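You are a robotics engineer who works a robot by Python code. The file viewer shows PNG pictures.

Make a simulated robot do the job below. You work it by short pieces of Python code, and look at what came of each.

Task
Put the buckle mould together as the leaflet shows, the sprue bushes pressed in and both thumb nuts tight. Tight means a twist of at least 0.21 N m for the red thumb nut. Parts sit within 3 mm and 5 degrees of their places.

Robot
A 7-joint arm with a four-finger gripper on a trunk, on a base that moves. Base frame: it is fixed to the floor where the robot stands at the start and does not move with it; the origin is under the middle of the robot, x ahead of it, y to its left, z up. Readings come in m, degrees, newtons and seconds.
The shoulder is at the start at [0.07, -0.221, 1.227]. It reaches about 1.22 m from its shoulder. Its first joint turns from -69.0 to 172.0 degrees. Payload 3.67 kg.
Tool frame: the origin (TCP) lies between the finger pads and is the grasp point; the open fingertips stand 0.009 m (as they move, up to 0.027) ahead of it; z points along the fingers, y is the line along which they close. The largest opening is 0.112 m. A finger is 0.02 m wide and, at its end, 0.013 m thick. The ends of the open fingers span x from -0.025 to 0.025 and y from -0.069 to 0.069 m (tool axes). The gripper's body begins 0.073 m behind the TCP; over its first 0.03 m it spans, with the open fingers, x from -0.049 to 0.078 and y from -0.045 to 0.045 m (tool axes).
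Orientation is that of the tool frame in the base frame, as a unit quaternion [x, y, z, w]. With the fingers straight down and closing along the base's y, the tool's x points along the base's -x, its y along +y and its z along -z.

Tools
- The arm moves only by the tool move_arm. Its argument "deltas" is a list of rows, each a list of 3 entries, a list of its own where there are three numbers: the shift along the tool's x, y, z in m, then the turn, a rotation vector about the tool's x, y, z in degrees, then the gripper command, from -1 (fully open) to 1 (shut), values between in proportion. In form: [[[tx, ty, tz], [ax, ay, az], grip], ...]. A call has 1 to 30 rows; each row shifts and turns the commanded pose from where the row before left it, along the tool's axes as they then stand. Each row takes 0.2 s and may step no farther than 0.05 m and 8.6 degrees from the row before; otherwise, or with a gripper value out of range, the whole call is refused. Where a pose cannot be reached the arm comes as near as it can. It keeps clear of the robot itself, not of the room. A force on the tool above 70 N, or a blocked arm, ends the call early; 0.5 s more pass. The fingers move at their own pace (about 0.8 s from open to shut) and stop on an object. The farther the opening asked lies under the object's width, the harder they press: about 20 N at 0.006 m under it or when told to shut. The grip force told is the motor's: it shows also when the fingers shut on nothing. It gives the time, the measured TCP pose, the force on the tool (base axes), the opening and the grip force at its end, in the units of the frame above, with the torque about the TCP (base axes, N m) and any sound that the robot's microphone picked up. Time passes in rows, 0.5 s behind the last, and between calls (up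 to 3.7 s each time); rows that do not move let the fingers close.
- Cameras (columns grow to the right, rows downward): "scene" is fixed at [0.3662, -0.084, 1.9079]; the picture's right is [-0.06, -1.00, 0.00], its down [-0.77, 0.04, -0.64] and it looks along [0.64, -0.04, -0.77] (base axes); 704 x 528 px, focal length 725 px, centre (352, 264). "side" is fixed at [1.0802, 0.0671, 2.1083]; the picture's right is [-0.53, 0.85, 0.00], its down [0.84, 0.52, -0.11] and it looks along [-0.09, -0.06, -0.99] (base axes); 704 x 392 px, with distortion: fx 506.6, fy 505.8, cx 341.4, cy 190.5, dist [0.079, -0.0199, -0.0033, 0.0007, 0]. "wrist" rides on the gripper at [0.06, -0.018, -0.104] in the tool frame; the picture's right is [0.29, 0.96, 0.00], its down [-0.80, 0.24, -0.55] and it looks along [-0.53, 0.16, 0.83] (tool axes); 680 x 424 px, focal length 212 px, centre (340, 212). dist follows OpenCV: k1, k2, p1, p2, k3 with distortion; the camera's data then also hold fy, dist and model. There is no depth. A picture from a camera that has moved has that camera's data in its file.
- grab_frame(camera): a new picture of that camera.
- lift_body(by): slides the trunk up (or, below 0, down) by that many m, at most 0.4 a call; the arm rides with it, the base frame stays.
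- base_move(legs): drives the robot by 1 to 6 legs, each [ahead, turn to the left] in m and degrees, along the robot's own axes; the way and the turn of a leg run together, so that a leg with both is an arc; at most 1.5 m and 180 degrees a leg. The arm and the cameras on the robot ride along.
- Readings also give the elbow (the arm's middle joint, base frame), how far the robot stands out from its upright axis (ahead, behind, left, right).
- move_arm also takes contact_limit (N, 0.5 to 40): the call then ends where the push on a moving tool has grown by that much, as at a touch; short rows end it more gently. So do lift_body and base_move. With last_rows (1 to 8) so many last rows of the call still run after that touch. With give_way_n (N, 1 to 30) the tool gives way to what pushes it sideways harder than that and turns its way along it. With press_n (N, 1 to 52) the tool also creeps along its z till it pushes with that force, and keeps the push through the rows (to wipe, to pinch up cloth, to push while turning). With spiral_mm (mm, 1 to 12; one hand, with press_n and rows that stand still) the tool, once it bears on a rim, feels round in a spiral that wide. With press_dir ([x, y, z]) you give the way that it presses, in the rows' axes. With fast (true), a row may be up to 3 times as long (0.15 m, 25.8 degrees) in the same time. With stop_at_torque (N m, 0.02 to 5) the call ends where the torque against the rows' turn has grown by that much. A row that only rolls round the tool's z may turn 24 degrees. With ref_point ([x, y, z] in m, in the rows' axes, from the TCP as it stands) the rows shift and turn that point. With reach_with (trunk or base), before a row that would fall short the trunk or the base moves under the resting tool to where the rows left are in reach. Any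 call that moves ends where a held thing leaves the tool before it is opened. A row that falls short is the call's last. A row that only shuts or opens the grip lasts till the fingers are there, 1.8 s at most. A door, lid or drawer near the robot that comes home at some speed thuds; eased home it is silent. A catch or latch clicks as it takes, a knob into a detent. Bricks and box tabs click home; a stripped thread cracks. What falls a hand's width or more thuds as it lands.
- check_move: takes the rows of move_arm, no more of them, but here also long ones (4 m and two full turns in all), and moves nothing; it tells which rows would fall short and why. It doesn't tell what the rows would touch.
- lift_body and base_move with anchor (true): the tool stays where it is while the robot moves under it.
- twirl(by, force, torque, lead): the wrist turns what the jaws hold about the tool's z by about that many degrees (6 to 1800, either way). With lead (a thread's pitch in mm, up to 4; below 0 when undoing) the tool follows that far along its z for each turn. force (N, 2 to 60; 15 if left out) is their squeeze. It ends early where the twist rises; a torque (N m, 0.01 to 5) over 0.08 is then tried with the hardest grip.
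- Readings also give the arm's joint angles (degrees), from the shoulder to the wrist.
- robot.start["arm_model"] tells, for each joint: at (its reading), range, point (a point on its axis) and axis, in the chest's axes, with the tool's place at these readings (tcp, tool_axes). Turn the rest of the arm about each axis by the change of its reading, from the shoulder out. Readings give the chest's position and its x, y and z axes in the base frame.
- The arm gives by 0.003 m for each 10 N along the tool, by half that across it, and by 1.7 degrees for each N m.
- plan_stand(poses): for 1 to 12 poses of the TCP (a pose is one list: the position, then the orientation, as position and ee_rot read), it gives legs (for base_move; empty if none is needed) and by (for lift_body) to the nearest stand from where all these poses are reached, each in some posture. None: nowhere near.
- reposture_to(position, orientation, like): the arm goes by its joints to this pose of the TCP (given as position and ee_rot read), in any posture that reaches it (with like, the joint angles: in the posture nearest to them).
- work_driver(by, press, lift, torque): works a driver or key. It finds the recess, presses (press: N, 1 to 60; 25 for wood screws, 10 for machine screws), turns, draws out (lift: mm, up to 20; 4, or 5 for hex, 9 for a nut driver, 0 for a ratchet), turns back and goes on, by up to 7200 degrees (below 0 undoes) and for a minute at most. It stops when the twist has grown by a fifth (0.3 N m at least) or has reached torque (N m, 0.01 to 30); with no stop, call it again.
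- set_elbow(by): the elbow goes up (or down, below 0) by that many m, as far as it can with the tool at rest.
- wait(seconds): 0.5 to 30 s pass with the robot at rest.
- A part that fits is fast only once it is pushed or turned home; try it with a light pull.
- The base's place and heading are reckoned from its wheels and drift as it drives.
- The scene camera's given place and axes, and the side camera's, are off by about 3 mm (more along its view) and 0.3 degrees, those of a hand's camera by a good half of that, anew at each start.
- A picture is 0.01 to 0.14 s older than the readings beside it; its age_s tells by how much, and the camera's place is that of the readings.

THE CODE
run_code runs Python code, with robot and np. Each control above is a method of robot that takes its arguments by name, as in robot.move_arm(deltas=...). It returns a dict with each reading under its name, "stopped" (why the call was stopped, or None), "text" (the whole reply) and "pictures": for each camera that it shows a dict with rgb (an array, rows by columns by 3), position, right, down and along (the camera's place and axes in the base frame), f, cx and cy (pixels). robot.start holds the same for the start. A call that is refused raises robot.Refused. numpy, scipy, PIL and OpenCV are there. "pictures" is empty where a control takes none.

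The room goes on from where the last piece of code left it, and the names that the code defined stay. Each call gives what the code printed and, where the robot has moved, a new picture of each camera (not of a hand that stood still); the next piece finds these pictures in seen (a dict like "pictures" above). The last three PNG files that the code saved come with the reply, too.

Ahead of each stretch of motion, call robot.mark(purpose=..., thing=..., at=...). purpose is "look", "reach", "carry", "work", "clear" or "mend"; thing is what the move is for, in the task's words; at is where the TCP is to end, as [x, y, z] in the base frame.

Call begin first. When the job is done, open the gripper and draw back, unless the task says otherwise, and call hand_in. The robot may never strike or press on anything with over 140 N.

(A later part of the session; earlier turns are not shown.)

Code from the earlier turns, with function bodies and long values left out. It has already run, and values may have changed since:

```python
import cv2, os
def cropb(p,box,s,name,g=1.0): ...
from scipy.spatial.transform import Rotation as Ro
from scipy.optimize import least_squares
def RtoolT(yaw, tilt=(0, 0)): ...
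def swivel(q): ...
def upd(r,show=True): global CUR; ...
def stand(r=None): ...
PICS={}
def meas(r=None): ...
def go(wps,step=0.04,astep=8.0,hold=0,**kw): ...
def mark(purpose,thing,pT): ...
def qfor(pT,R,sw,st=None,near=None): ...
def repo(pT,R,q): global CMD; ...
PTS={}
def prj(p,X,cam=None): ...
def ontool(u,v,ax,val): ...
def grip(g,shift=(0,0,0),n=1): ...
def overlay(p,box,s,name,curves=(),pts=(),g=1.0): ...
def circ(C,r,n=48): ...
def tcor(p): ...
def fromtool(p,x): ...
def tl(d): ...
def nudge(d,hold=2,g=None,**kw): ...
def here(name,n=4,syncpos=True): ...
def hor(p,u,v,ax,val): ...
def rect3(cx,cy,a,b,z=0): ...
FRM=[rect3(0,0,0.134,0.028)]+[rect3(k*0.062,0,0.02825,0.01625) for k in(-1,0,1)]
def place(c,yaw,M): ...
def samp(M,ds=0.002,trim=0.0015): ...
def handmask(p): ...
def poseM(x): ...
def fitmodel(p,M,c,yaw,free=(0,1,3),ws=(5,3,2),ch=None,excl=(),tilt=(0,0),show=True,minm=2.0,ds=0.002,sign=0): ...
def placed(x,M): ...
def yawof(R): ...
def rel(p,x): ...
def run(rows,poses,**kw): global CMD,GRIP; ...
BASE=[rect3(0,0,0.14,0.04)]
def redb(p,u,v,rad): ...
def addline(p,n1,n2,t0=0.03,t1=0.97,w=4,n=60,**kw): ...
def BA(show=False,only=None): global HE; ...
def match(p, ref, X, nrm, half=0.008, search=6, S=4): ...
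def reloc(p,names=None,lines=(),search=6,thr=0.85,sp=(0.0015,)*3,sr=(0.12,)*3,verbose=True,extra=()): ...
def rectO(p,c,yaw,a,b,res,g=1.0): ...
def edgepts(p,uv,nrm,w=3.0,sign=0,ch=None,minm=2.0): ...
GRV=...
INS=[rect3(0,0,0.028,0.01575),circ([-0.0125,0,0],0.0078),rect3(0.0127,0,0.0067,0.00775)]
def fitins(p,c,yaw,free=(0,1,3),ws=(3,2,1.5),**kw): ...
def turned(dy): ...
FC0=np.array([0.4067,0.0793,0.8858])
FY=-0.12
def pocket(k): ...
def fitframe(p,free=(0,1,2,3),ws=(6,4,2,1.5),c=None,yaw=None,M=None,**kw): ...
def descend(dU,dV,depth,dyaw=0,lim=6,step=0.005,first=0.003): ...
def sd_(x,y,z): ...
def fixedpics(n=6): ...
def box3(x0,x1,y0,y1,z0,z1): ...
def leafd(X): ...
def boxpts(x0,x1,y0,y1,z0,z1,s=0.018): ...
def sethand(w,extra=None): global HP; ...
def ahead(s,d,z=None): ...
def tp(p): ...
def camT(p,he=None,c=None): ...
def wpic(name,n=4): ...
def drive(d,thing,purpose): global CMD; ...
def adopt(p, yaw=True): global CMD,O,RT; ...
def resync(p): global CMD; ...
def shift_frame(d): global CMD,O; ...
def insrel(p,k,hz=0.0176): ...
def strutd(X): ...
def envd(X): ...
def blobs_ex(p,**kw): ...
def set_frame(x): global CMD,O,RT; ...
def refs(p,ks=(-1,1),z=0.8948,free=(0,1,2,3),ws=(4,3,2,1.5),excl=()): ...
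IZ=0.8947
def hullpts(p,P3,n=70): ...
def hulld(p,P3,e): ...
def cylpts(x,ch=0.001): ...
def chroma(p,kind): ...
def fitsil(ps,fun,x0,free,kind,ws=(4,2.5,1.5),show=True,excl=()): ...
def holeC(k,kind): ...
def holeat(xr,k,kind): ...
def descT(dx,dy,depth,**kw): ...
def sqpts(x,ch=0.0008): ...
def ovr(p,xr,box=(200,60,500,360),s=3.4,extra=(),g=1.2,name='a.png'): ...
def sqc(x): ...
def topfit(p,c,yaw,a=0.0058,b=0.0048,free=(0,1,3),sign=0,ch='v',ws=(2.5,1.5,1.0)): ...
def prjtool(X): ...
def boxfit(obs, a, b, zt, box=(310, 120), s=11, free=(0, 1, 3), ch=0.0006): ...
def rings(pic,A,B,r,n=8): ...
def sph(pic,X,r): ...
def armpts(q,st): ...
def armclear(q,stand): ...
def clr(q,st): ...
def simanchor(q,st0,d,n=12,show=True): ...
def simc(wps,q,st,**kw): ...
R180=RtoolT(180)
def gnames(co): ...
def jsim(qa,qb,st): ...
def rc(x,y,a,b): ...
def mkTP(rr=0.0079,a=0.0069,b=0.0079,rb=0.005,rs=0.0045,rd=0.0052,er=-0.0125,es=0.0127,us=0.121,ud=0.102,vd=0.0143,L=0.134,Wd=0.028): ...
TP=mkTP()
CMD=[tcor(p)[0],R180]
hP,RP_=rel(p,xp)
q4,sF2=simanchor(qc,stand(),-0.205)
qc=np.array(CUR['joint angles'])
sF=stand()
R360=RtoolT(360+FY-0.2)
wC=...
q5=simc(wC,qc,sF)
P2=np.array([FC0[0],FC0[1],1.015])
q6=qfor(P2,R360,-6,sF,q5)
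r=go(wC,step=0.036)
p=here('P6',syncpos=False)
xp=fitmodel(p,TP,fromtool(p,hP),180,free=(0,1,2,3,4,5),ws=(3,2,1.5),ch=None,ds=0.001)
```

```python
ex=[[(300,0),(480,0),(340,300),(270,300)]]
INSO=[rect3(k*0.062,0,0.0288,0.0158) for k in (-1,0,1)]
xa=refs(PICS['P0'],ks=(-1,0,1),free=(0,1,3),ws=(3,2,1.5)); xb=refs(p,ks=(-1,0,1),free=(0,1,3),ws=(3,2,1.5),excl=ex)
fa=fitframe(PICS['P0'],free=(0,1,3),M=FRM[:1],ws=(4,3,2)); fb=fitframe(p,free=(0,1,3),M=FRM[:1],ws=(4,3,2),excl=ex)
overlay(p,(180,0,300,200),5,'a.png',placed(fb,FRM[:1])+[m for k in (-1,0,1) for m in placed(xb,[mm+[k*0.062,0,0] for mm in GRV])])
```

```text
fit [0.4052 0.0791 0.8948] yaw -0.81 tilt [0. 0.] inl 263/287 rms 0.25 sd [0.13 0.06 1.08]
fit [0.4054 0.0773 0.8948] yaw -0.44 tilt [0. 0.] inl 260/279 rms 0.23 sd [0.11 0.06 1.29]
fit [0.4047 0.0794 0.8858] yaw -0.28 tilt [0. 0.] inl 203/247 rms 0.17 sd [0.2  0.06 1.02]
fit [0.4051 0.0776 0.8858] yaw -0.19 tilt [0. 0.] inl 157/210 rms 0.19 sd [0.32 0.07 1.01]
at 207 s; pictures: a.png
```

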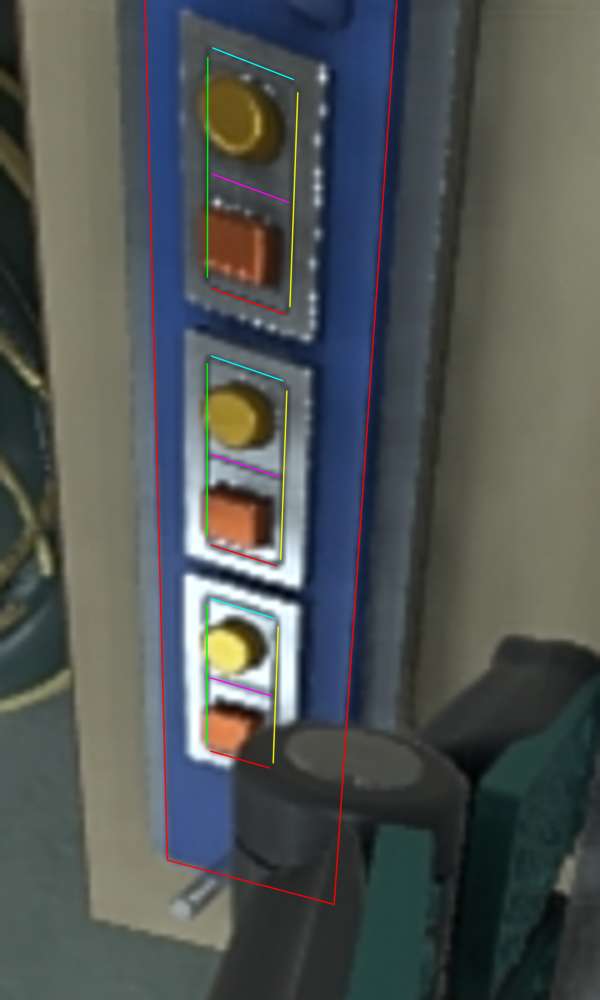

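```python
R360=RtoolT(360.0); P2=np.array([0.4067,0.0782,1.01]); qc=np.array(CUR['joint angles']); q6=qfor(P2,R360,-6,stand(),qc); jsim(qc,q6,stand())
r=repo(P2,R360,q6)
p=here('P7',syncpos=False)
xp=fitmodel(p,TP,fromtool(p,hP),0,free=(0,1,2,3,4,5),ws=(3,2,1.5),ch=None,ds=0.001); rel(p,xp)
x0m=np.r_[FC0[0],FC0[1],IZ,np.radians(FY),0,0]
def mouldcurves(xm):
    cs=[]
    for k in (-1,0,1):
        cs.append(circ(holeat(xm,k,'r')+[0,0,0.0095],0.0074)); cs+=placed(xm,[rect3(k*0.062+0.0127,0,0.0064,0.0074,0.0095)])
    return cs+placed(xm,[rect3(0.0005,0.0002,0.14,0.04,0.8727-IZ)])
overlay(p,(230,0,510,300),4,'a.png',mouldcurves(x0m),g=1.2)
```

```text
joint {'rw': 353, 'rack': 163, 'leaf': 213, 'shelf': 131} hand 58 leaf [[0.392, 0.237, 1.126], [0.397, 0.211, 1.096], [0.402, 0.181, 1.07], [0.404, 0.149, 1.047], [0.406, 0.115, 1.027], [0.407, 0.078, 1.01]]
t 211.7 stop None pos [ 0.9476 -0.123   1.0106] F [-0.3, 0.1, -5.6] T [-0.03, -0.01, -0.01] w 0.0561 19.3 q [146.6, -0.2, -10.7, 120.2, 12.8, -27.7, -67.3] sw -6
   T [0.4068 0.0781 1.0106] err [ 0.1 -0.1  0.6] [-0.21 -0.3  -0.08] elbow [ 0.508 -0.154  1.642] [0.4182, 0.3306, 1.2272]
   pic pose [0.4078 0.0771 1.01  ] minus cmd [ 1.1 -1.1 -0. ]
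fit [0.408  0.0767 0.998 ] yaw -0.14 tilt [-0.71 -0.39] inl 758/786 rms 0.19 sd [0.04 0.02 0.06 0.26 3.67 0.8 ]
   in tool [0.0001 0.0003 0.012 ] x-axis [ 1.      0.0055 -0.0018] z-axis [-0.0017 -0.0092 -1.    ] tool yaw 0.18 tool z [ 0.005  -0.0032 -1.    ]
at 212 s; pictures: scene, wrist, side, a.png
```

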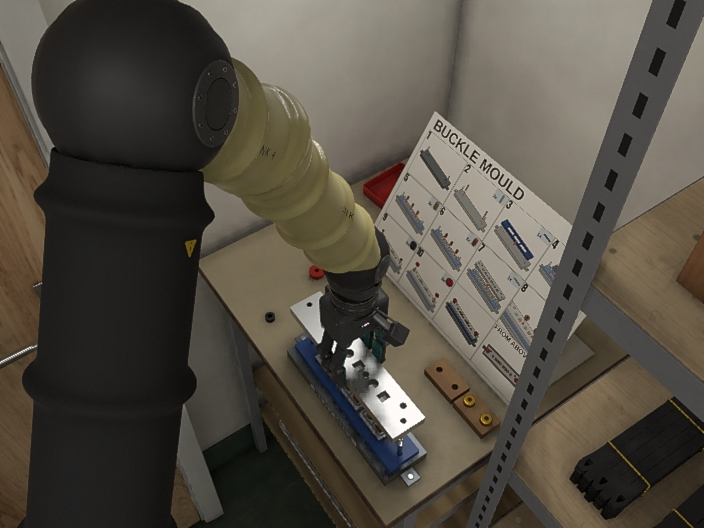

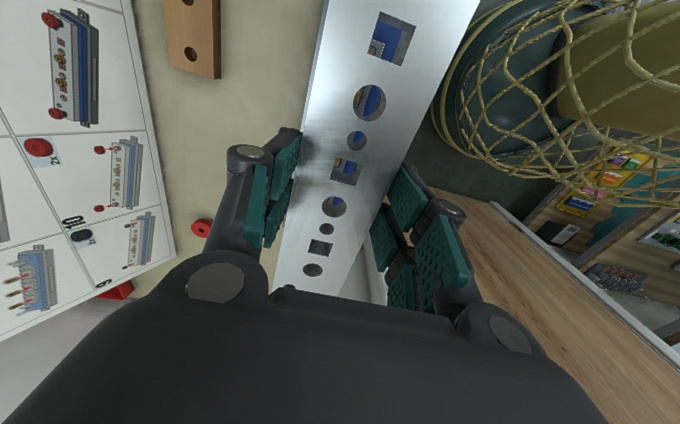

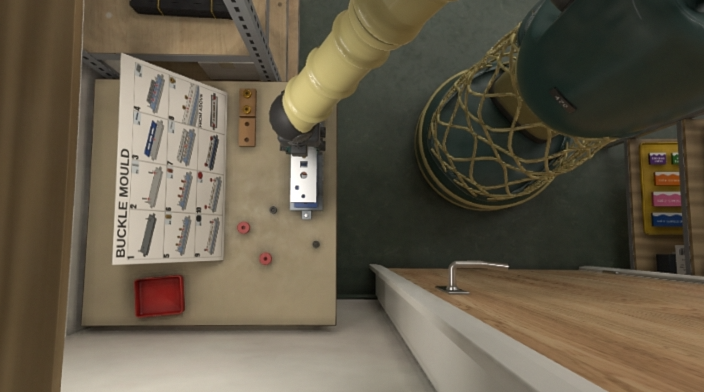

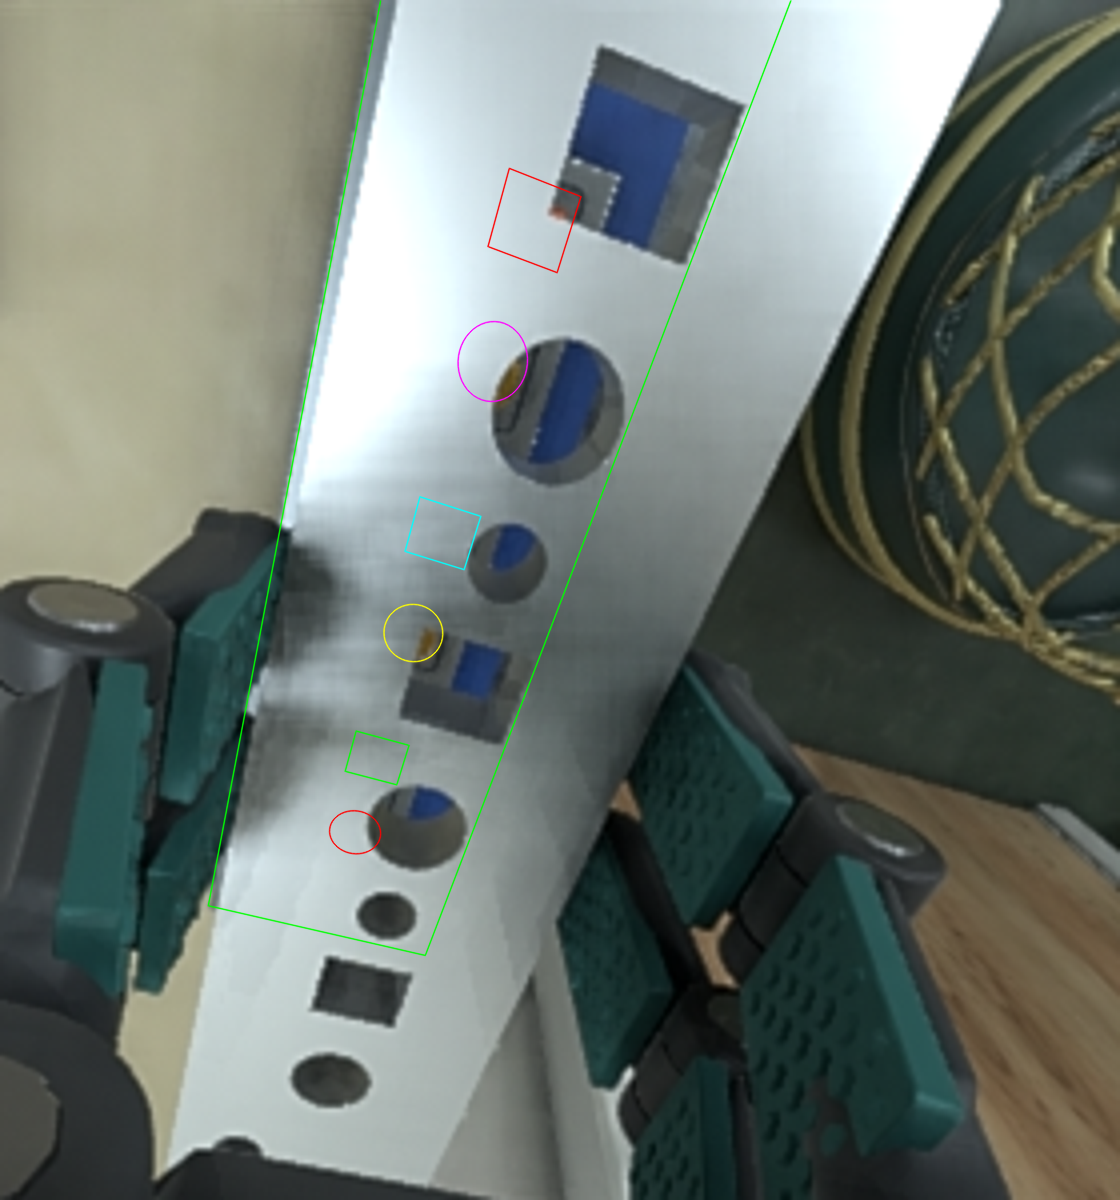

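```python
print([np.ptp(m,axis=0).round(4).tolist() for m in INS][:2],[m.round(4).tolist() for m in GRV],np.ptp(BASE[0],axis=0) if isinstance(BASE,list) else BASE)
def seemask(p,xp,th=0.0155):
    # 1 where the plate hides what lies under it
    H_,W_=p['rgb'].shape[:2]; s=4; m=np.zeros((H_*s,W_*s),np.uint8)
    def poly(c): return np.round((prj(p,c)+.5)*s).astype(np.int32)
    cam=camT(p)
    def clipf(c): return c[((c-cam[0])@cam[1][2])>0.02]
    top=placed(xp,TP); bot=placed(xp,[m_-[0,0,th] for m_ in TP])
    o=np.vstack([top[0][:4],bot[0][:4]]); cv2.fillConvexPoly(m,cv2.convexHull(poly(o)),1)
    for a,b in zip(top[1:],bot[1:]):
        ma=np.zeros_like(m); mb=np.zeros_like(m); cv2.fillPoly(ma,[poly(a)],1); cv2.fillPoly(mb,[poly(b)],1); m[(ma&mb)>0]=0
    return cv2.dilate(m,np.ones((9,9),np.uint8))[s//2::s,s//2::s]
def fitunder(p,xp,x0,free=(0,1,3),ws=(3,2,1.5),show=True):
    hm=seemask(p,xp)|handmask(p); a=INS[0][:,0].max(); b=INS[0][:,1].max()
    groups=[([m+[k*0.062,0,0] for k in (-1,0,1) for m in GRV],'v'),([rect3(k*0.062,0,a,b) for k in (-1,0,1)],[-1,-.3,1.3]),([rect3(0,0,0.134,0.028,0.8858-IZ)],[-1,-.3,1.3]),([rect3(0.0005,0.0002,0.14,0.04,0.8727-IZ)],[-1,-.3,1.3])]
    x=np.array(x0,float); free=list(free); cam=camT(p)
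    for w in ws:
        PP=[];EE=[];NN=[];GG=[]
        for gi,(M_,ch) in enumerate(groups):
            P,T=samp(M_,0.0005 if gi<2 else 0.001); R,t=poseM(x); X=P@R.T+t; uv=prj(p,X,cam); tt=prj(p,X+1e-4*T@R.T,cam)-uv; tt/=np.linalg.norm(tt,axis=1)[:,None]; nr=np.c_[-tt[:,1],tt[:,0]]
            ok=(uv[:,0]>2)&(uv[:,0]<677)&(uv[:,1]>2)&(uv[:,1]<421)&((X-cam[0])@cam[1][2]>0.02); k=np.where(ok)[0]; k=k[hm[np.round(uv[k,1]).astype(int),np.round(uv[k,0]).astype(int)]==0]
            if len(k)==0: continue
            e,i=edgepts(p,uv[k],nr[k],w,sign=0,ch=ch,minm=2.0); k=k[i]; PP.append(P[k]);EE.append(e);NN.append(nr[k]);GG.append(np.full(len(k),gi))
        PP,EE,NN,GG=map(np.concatenate,(PP,EE,NN,GG))
        def f(y):
            z=x.copy(); z[free]=y; R,t=poseM(z); return ((prj(p,PP@R.T+t,cam)-EE)*NN).sum(1)
        s=least_squares(f,x[free],loss='cauchy',f_scale=max(.3,w/6),x_scale=1e-3); x[free]=s.x
    res=f(s.x)
    if show: print('under',x[:3].round(4),'yaw %.2f'%np.degrees(x[3]),[(int((GG==g).sum()),int((np.abs(res[GG==g])<.6).sum()),float(np.median(res[GG==g]).round(2))) for g in np.unique(GG)],'sd',(np.sqrt(np.diag(np.linalg.pinv(s.jac.T@s.jac)))*0.4e3).round(2))
    return x,[m for M_,_ in groups for m in placed(x,M_)]
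xm,cs=fitunder(p,xp,x0m,ws=(4,3,2,1.5))
overlay(p,(310,0,430,130),8,'a.png',cs,g=1.2)
rel(p,xm); rel(p,xp)
```

```text
[[0.056, 0.0315, 0.0], [0.0156, 0.0156, 0.0]] [[[-0.0215, -0.0101, 0.0], [0.0215, -0.0101, 0.0]], [[-0.0215, 0.0101, 0.0], [0.0215, 0.0101, 0.0]], [[-0.0235, -0.0091, 0.0], [-0.0235, 0.0091, 0.0]], [[0.0, -0.0091, 0.0], [0.0, 0.0091, 0.0]], [[0.0235, -0.0091, 0.0], [0.0235, 0.0091, 0.0]]] [0.28 0.08 0.  ]
under [0.4043 0.0801 0.8947] yaw -0.35 [(63, 57, 0.04), (137, 137, -0.01), (44, 23, 0.47), (186, 150, 0.12)] sd [0.06 0.03 0.57]
   in tool [-0.0041 -0.0034  0.1152] x-axis [0.9999 0.0092 0.0051] z-axis [ 0.005   0.0032 -1.    ] tool yaw 0.18 tool z [ 0.005  -0.0032 -1.    ]
   in tool [0.0001 0.0003 0.012 ] x-axis [ 1.      0.0055 -0.0018] z-axis [-0.0017 -0.0092 -1.    ] tool yaw 0.18 tool z [ 0.005  -0.0032 -1.    ]
at 212 s; pictures: a.png
```

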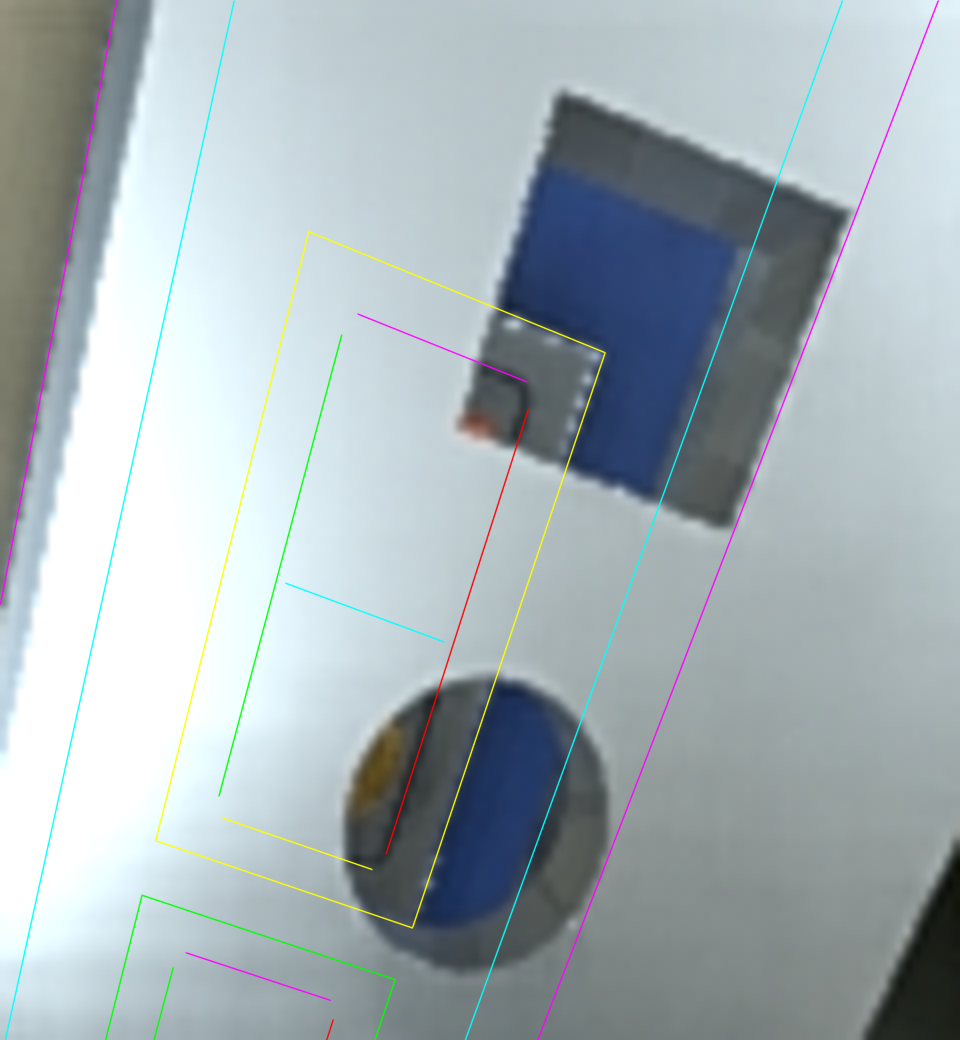

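```python
Rn=Ro.from_rotvec(np.radians([0.4,0.3,-0.18])).as_matrix()@CMD[1]
tgt=CMD[0]+[-0.0033,0.0030,0.9665-1.01]
r=go([(CMD[0]+[-0.0033,0.003,-0.02],Rn),(tgt,)],step=0.02)
p=here('P8',syncpos=False)
xp=fitmodel(p,TP,fromtool(p,hP),0,free=(0,1,2,3,4,5),ws=(3,2,1.5),ch=None,ds=0.001)
xm,cs=fitunder(p,xp,np.r_[xp[0],xp[1],IZ,np.radians(-0.3),0,0],ws=(4,3,2,1.5))
overlay(p,(290,0,430,190),6,'a.png',cs,g=1.2)
rel(p,xm); rel(p,xp); print('mould - plate',((xm-xp)[:2]*1e3).round(2),np.degrees(xm[3]-xp[3]).round(2))
S2,D2=fixedpics(); cropb(D2,(275,120,345,230),9,'b.png'); cropb(S2,(340,370,450,490),8,'c.png')
```

```text
t 213.0 stop None pos [ 0.9518 -0.1228  0.966 ] F [-0.5, -0.2, -5.8] T [0.01, -0.01, 0.01] w 0.0561 19.5 q [142.2, 1.4, -9.7, 119.7, 12.7, -23.0, -67.3] sw -5
   T [0.4031 0.0802 0.966 ] err mm [-0.3 -1.  -0.5] deg [-0.33 -0.08  0.24] FT [ 0.5 -0.1 -5.8] TT [-0.    0.01  0.01] chestz 1.2272 []
   pic pose [0.4047 0.0803 0.9673] minus cmd [ 1.3 -0.9  0.8]
fit [0.4048 0.08   0.9553] yaw -0.16 tilt [0.06 0.02] inl 766/786 rms 0.18 sd [0.03 0.02 0.05 0.26 3.45 0.78]
under [0.404  0.0793 0.8947] yaw 0.20 [(109, 61, 0.23), (35, 20, -0.26), (199, 157, 0.01)] sd [0.06 0.03 0.53]
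   in tool [-0.0005  0.001   0.0726] x-axis [ 1.     -0.0007 -0.0024] z-axis [-0.0024 -0.0009 -1.    ] tool yaw 0.16 tool z [-0.0024  0.0008 -1.    ]
   in tool [0.0001 0.0003 0.012 ] x-axis [ 1.      0.0056 -0.002 ] z-axis [-0.002   0.0002 -1.    ] tool yaw 0.16 tool z [-0.0024  0.0008 -1.    ]
mould - plate [-0.74 -0.7 ] 0.36
at 213 s; pictures: scene, wrist, side, a.png, b.png, c.png
```

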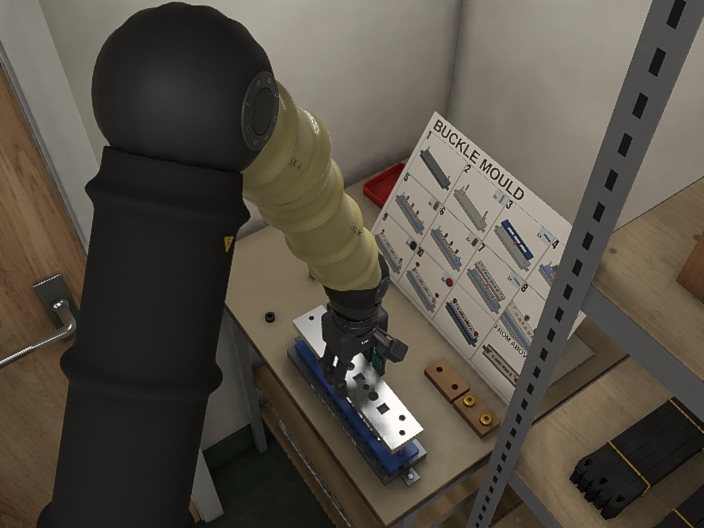

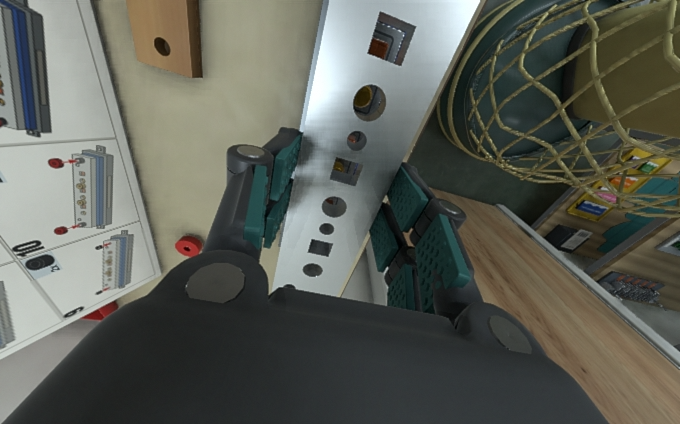

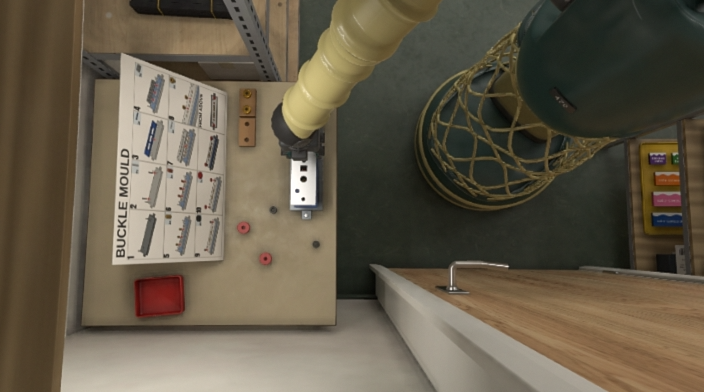

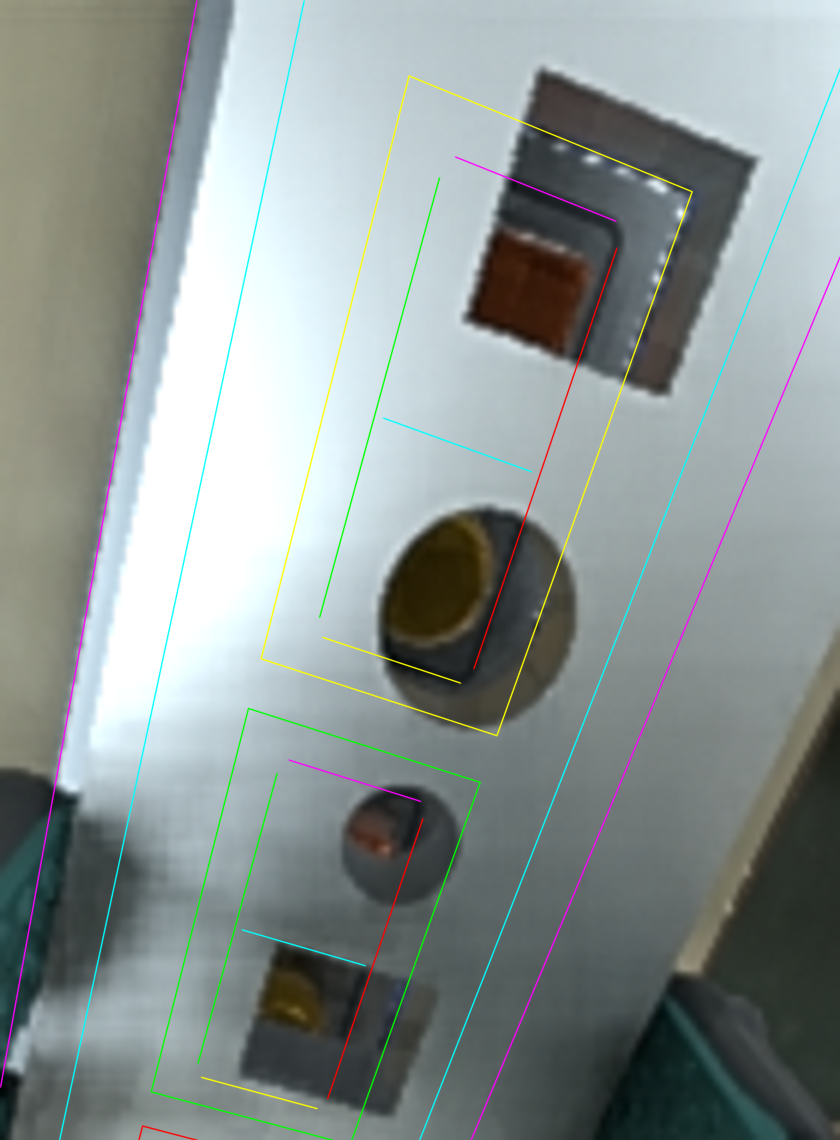

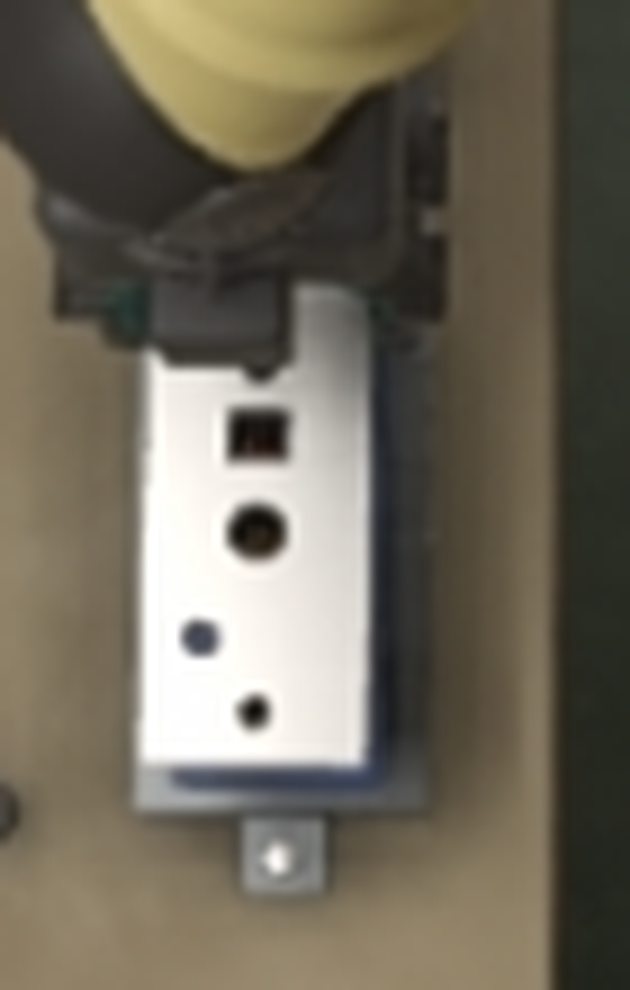

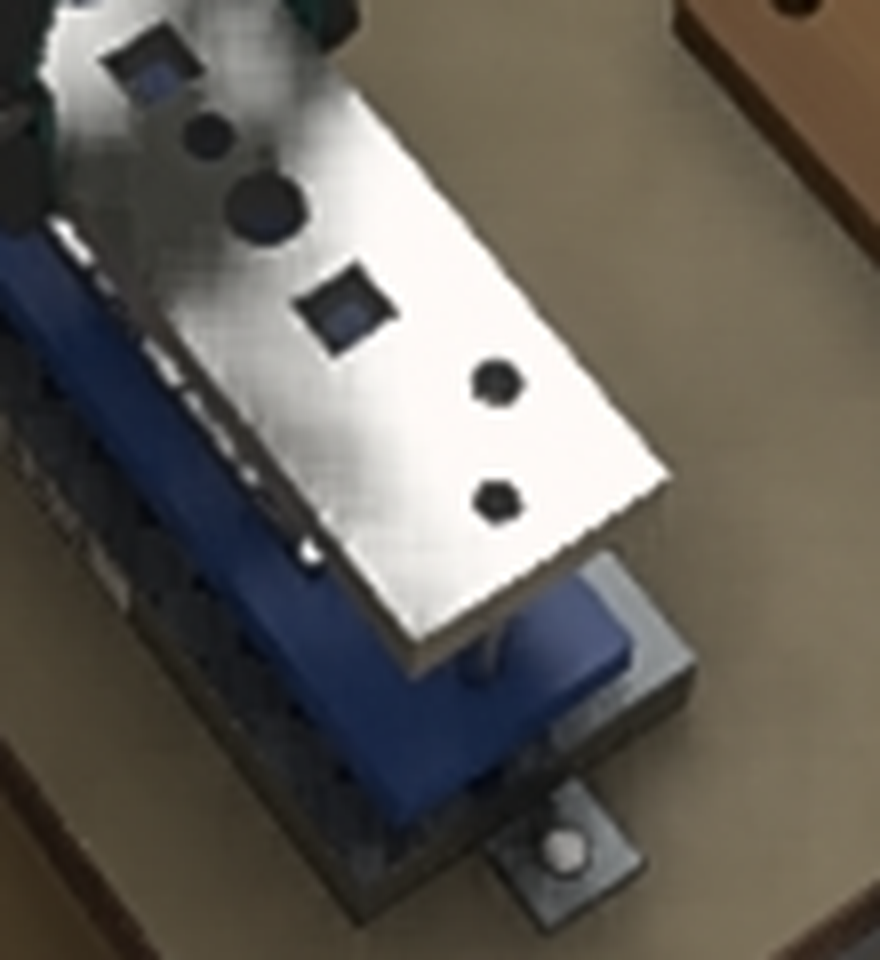

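```python
def edgeline(p,x0,x1,y,z,w=2.5,ch='v',sign=0):
    # straight edge along tool x at tool depth z: returns y at x=0 and slope (deg)
    for it in range(3):
        xs=np.linspace(x0,x1,120); sl_=0 if it==0 else c[0]; yy=(y if it==0 else c[1])+sl_*xs
        uv=prjtool(np.c_[xs,yy,np.full(120,z)]); t=np.gradient(uv,axis=0); t/=np.linalg.norm(t,axis=1)[:,None]; nr=np.c_[-t[:,1],t[:,0]]
        e,i=edgepts(p,uv,nr,w if it==0 else 1.5,sign=sign,ch=ch,minm=2.0); X=np.array([ontool(u,v,2,z) for u,v in e])
        s=least_squares(lambda c:(c[0]*X[:,0]+c[1]-X[:,1])*1e3,[0,y],loss='cauchy',f_scale=0.15); c=s.x
    print('  y0 %.2f mm slope %.2f deg n %d rms %.2f'%(c[1]*1e3,np.degrees(c[0]),len(X),np.median(np.abs(s.fun))), np.round([np.median(s.fun[j:j+20]) for j in range(0,len(X),20)],2)); return c
for n_,zb,yb,xr_ in (('P7',0.1152+0.022,-0.0435,(0.0,0.105)),('P8',0.0726+0.022,-0.0392,(0.012,0.098))):
    pp=PICS[n_]; print(n_); edgeline(pp,*xr_,yb,zb,ch=[-1,-.3,1.3]); edgeline(pp,0.03,0.085,-0.0277,0.012,ch=[1,1,1]); edgeline(pp,0.03,0.085,0.0283,0.012,ch=[1,1,1])
xm2,cs=fitunder(p,xp,xm,free=(0,1,2,3),ws=(2,1.5)); print(((xm2-xp)[:2]*1e3).round(2),np.degrees(xm2[3]-xp[3]).round(2))
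cropb(p,(290,0,340,140),8,'a.png',1.2)
```

```text
P7
  y0 -43.23 mm slope 0.20 deg n 112 rms 0.01 [-0.    0.01 -0.    0.01  0.   -0.01]
  y0 -27.70 mm slope 0.28 deg n 105 rms 0.03 [-0.01 -0.01  0.01 -0.02  0.01 -0.02]
  y0 28.34 mm slope 0.43 deg n 120 rms 0.04 [ 0.02 -0.    0.01 -0.03 -0.    0.01]
P8
  y0 -39.27 mm slope 0.12 deg n 110 rms 0.01 [-0.   -0.   -0.    0.01 -0.   -0.  ]
  y0 -27.70 mm slope 0.29 deg n 105 rms 0.03 [-0.02  0.01  0.01 -0.02  0.01 -0.02]
  y0 28.20 mm slope 0.44 deg n 120 rms 0.04 [-0.02 -0.02  0.04  0.    0.   -0.01]
under [0.404  0.0794 0.8941] yaw 0.16 [(106, 61, 0.11), (43, 23, -0.47), (198, 156, 0.01)] sd [0.06 0.04 0.19 0.52]
[-0.75 -0.66] 0.32
at 213 s; pictures: a.png
```

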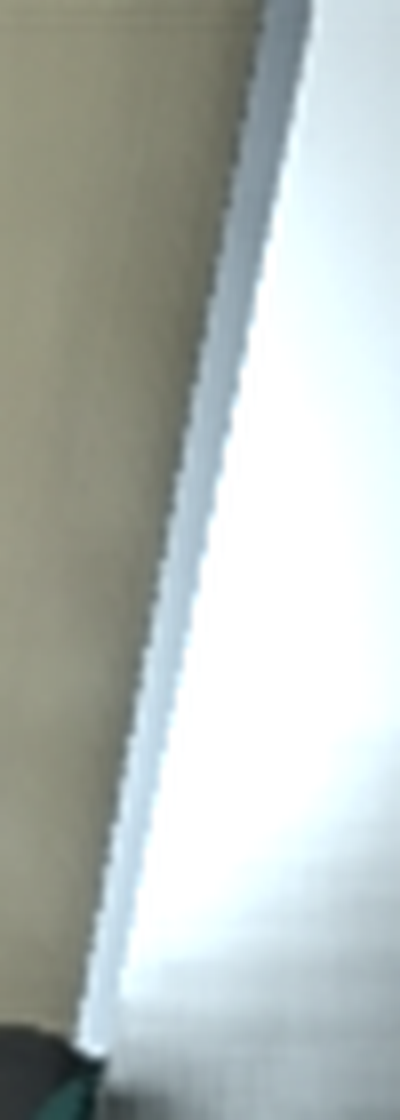

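```python
def pcheck(name,show=True):
    global p,xp,xm
    p=here(name,syncpos=False)
    xp=fitmodel(p,TP,fromtool(p,hP),0,free=(0,1,2,3,4,5),ws=(3,2,1.5),ch=None,ds=0.001); hh,_=rel(p,xp)
    zb=tcor(p)[0][2]-0.8727
    edgeline(p,0.03,0.085,-0.0395,zb,ch=[-1,-.3,1.3]); edgeline(p,0.035,0.085,-0.0277,hh[2],ch=[1,1,1])
    cropb(p,(290,0,430,190),6,'a.png',1.2)
    S2,D2=fixedpics(); cropb(D2,(275,120,345,230),9,'b.png'); cropb(S2,(280,310,450,490),6,'c.png')
mark('carry','top plate',CMD[0]+[0,0,-0.046])
r=descT(-0.0006,0.0005,0.047,dyaw=0.2,lim=5,first=0.002)
pcheck('P9')
```

```text
t 216.0 stop stopped in row 11: the force on the tool changed by as much as was asked; the commanded pose now lies on the row's line, as far along as the tool got pos [ 0.9523 -0.1227  0.922 ] F [-0.8, 0.8, -4.8] T [0.0, -0.02, 0.14] w 0.0561 19.5 q [137.5, 2.7, -8.6, 118.8, 12.3, -19.0, -67.1] sw -4
   T [0.4027 0.0804 0.922 ] err mm [-0.1 -0.3  2.5] deg [-0.44 -0.05  0.15] FT [ 0.2 -1.1 -4.8] TT [0.01 0.02 0.14] chestz 1.2271 []
   went down 44.0 mm
   pic pose [0.4021 0.0797 0.9221] minus cmd [-0.7 -1.  -0.4]
fit [0.4022 0.0795 0.91  ] yaw 0.00 tilt [-0.39 -0.  ] inl 769/786 rms 0.18 sd [0.03 0.02 0.05 0.27 3.28 0.79]
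   in tool [0.0001 0.0003 0.0121] x-axis [ 1.      0.0049 -0.0022] z-axis [-0.0021 -0.0087 -1.    ] tool yaw 0.28 tool z [-0.0022  0.0019 -1.    ]
  y0 -38.90 mm slope 0.31 deg n 114 rms 0.01 [ 0.01  0.    0.01  0.01 -0.01 -0.  ]
  y0 -27.82 mm slope 0.33 deg n 103 rms 0.03 [-0.02  0.05  0.01 -0.02 -0.02  0.02]
at 216 s; pictures: scene, wrist, side, a.png, b.png, c.png
```

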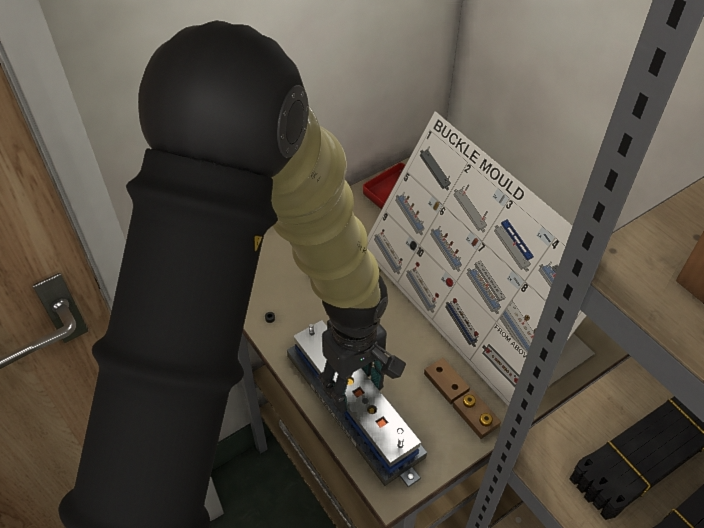

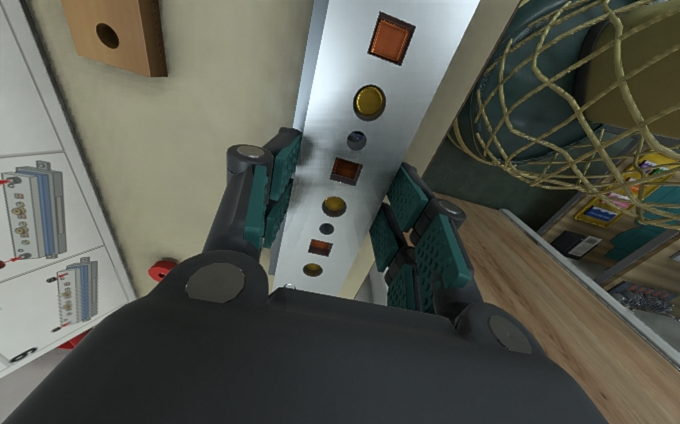

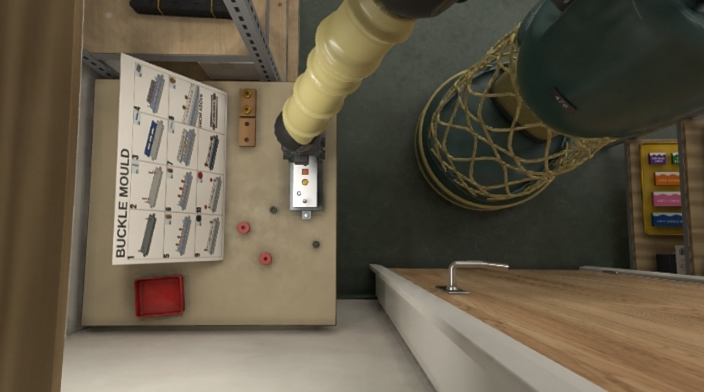

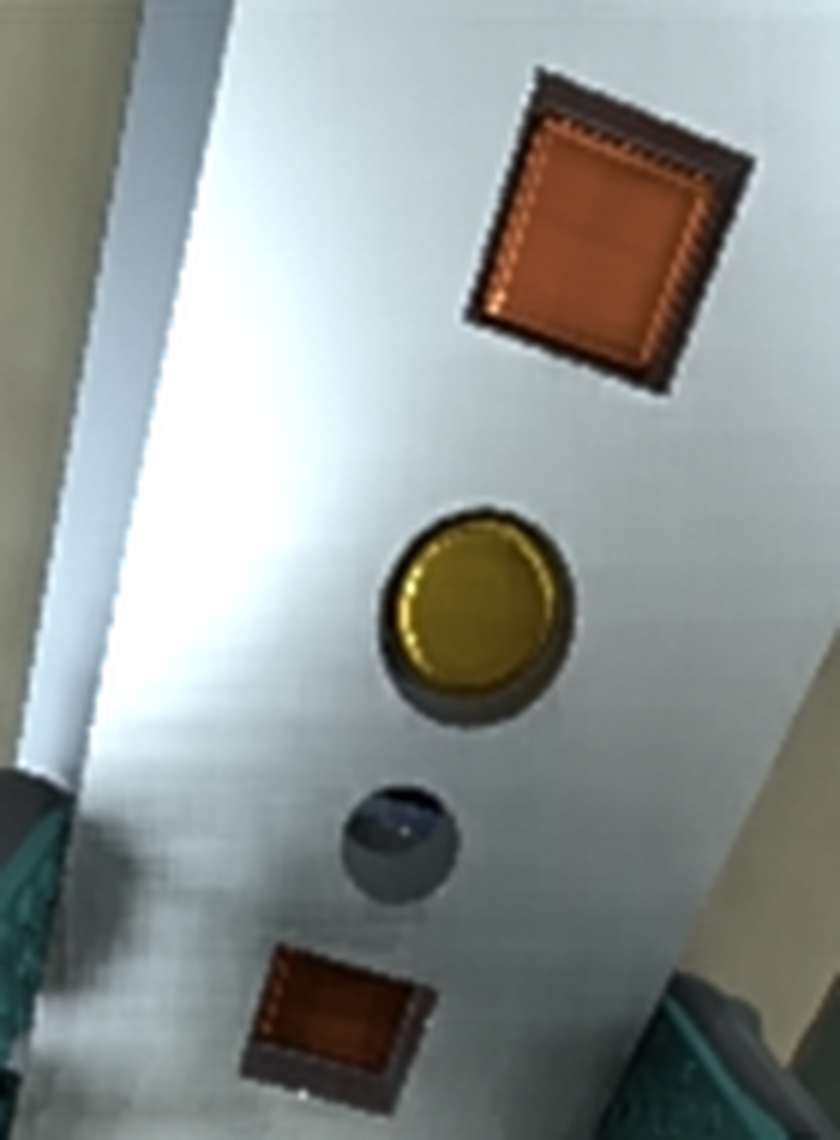

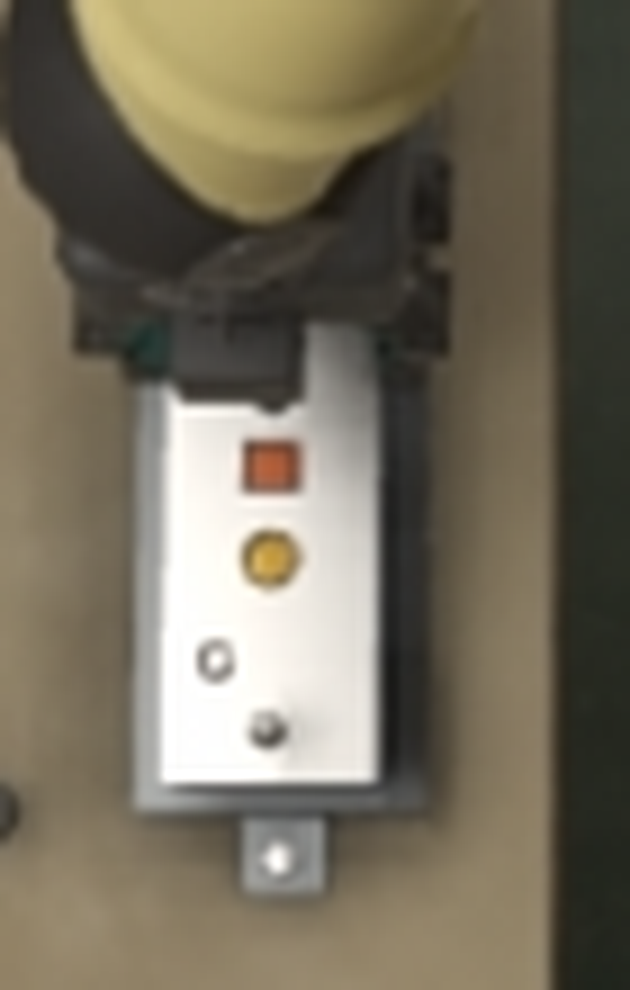

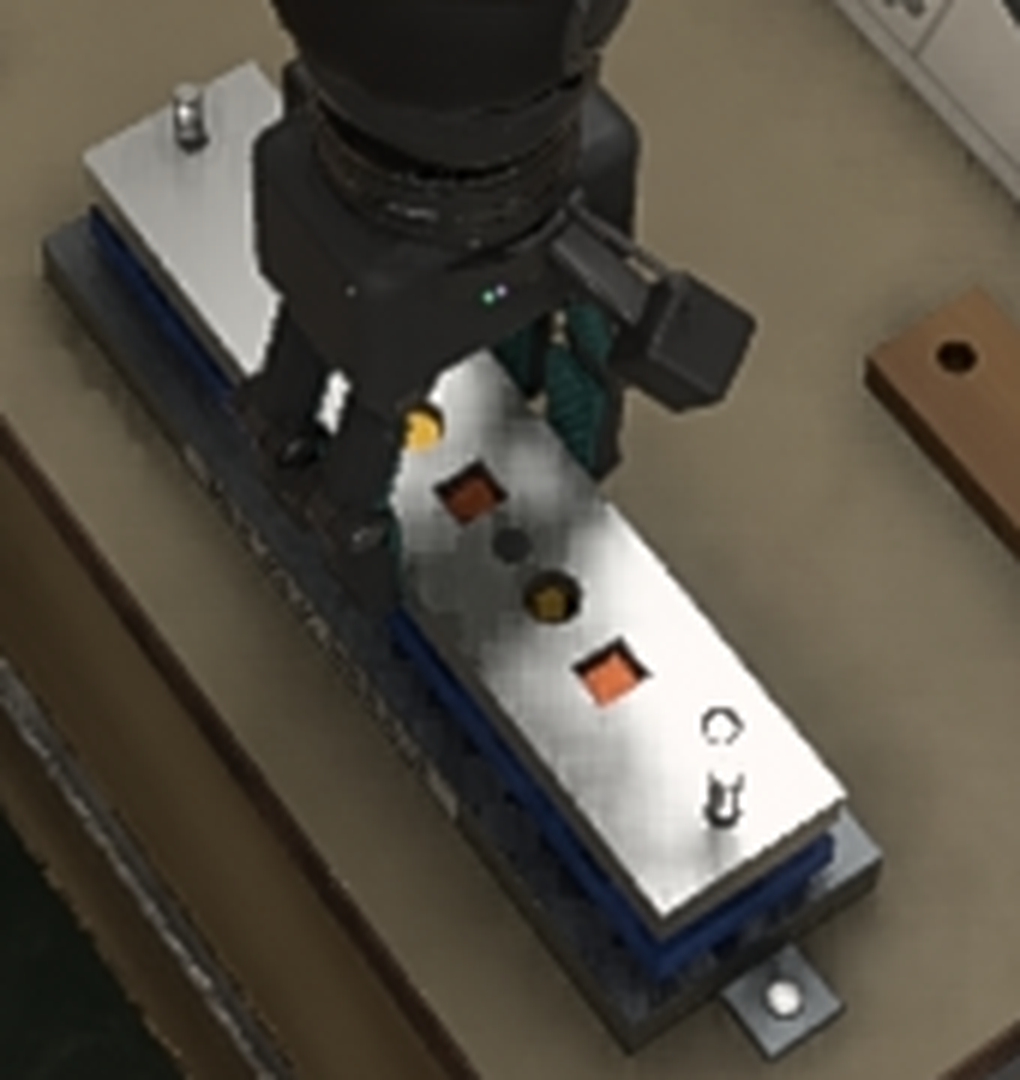

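```python
mark('work','top plate',tl([0,0,0.003]))
r=nudge([0,0,0.003],hold=2)
p=here('P10',syncpos=False)
xp=fitmodel(p,TP,fromtool(p,hP),0,free=(0,1,2,3,4,5),ws=(3,2,1.5),ch=None,ds=0.001); hh,_=rel(p,xp)
```

```text
t 216.7 stop None pos [ 0.9523 -0.1228  0.922 ] F [-1.5, 1.0, 3.2] T [0.11, -0.2, 0.07] w 0.0561 20.2 q [137.4, 2.7, -8.6, 118.8, 12.3, -18.9, -67.1] sw -4
   T [0.4027 0.0805 0.922 ] err mm [-0.1 -0.2  2.5] deg [-0.33 -0.08  0.26] FT [ 0.7 -1.7  3.2] TT [0.02 0.23 0.07] chestz 1.2273 ['mean force: [-1.19, 1.38, 3.23]']
   pic pose [0.4021 0.0798 0.9221] minus cmd [-0.6 -0.9  2.6]
fit [0.4022 0.0796 0.91  ] yaw 0.04 tilt [-0.27 -0.  ] inl 769/787 rms 0.18 sd [0.03 0.02 0.05 0.27 3.27 0.79]
   in tool [0.0001 0.0003 0.0121] x-axis [ 1.      0.0048 -0.0022] z-axis [-0.0022 -0.0078 -1.    ] tool yaw 0.32 tool z [-0.0022  0.003  -1.    ]
at 217 s; pictures: scene, wrist, side
```

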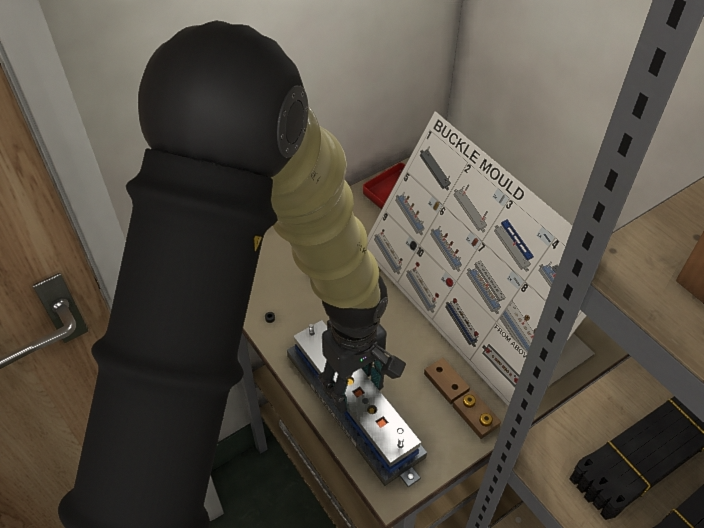

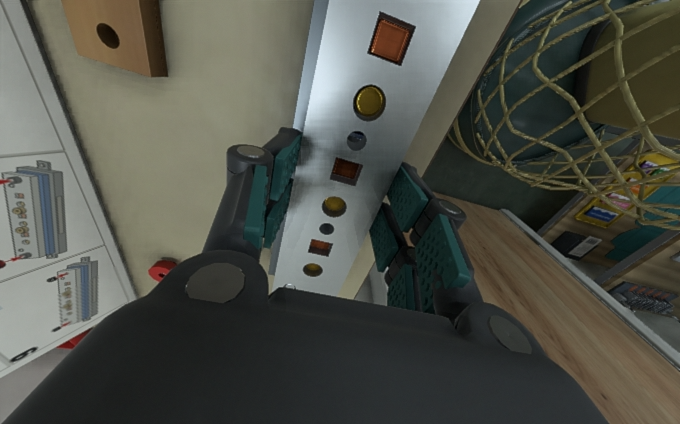

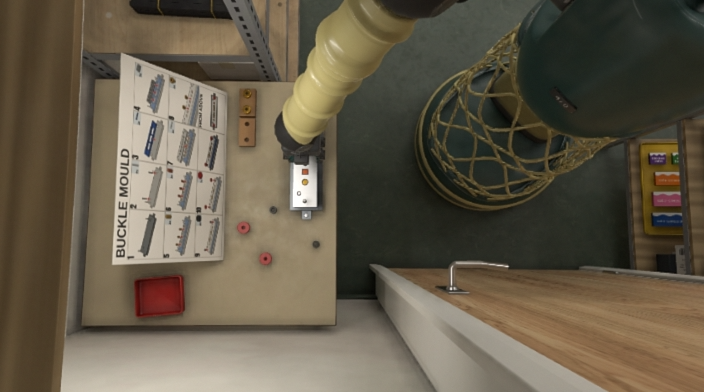

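```python
cropb(PICS['S1d'],(80,190,200,270),9,'a.png',1.6)
cropb(PICS['C1g'],(180,0,300,110),8,'b.png',1.3)
cropb(PICS['P10'],(0,150,140,360),6,'c.png',1.3)
print(PTS['bush1'],PTS['bush2'])
```

```text
[0.5174 0.2287 0.8794] [0.5576 0.2288 0.8786]
at 217 s; pictures: a.png, b.png, c.png
```

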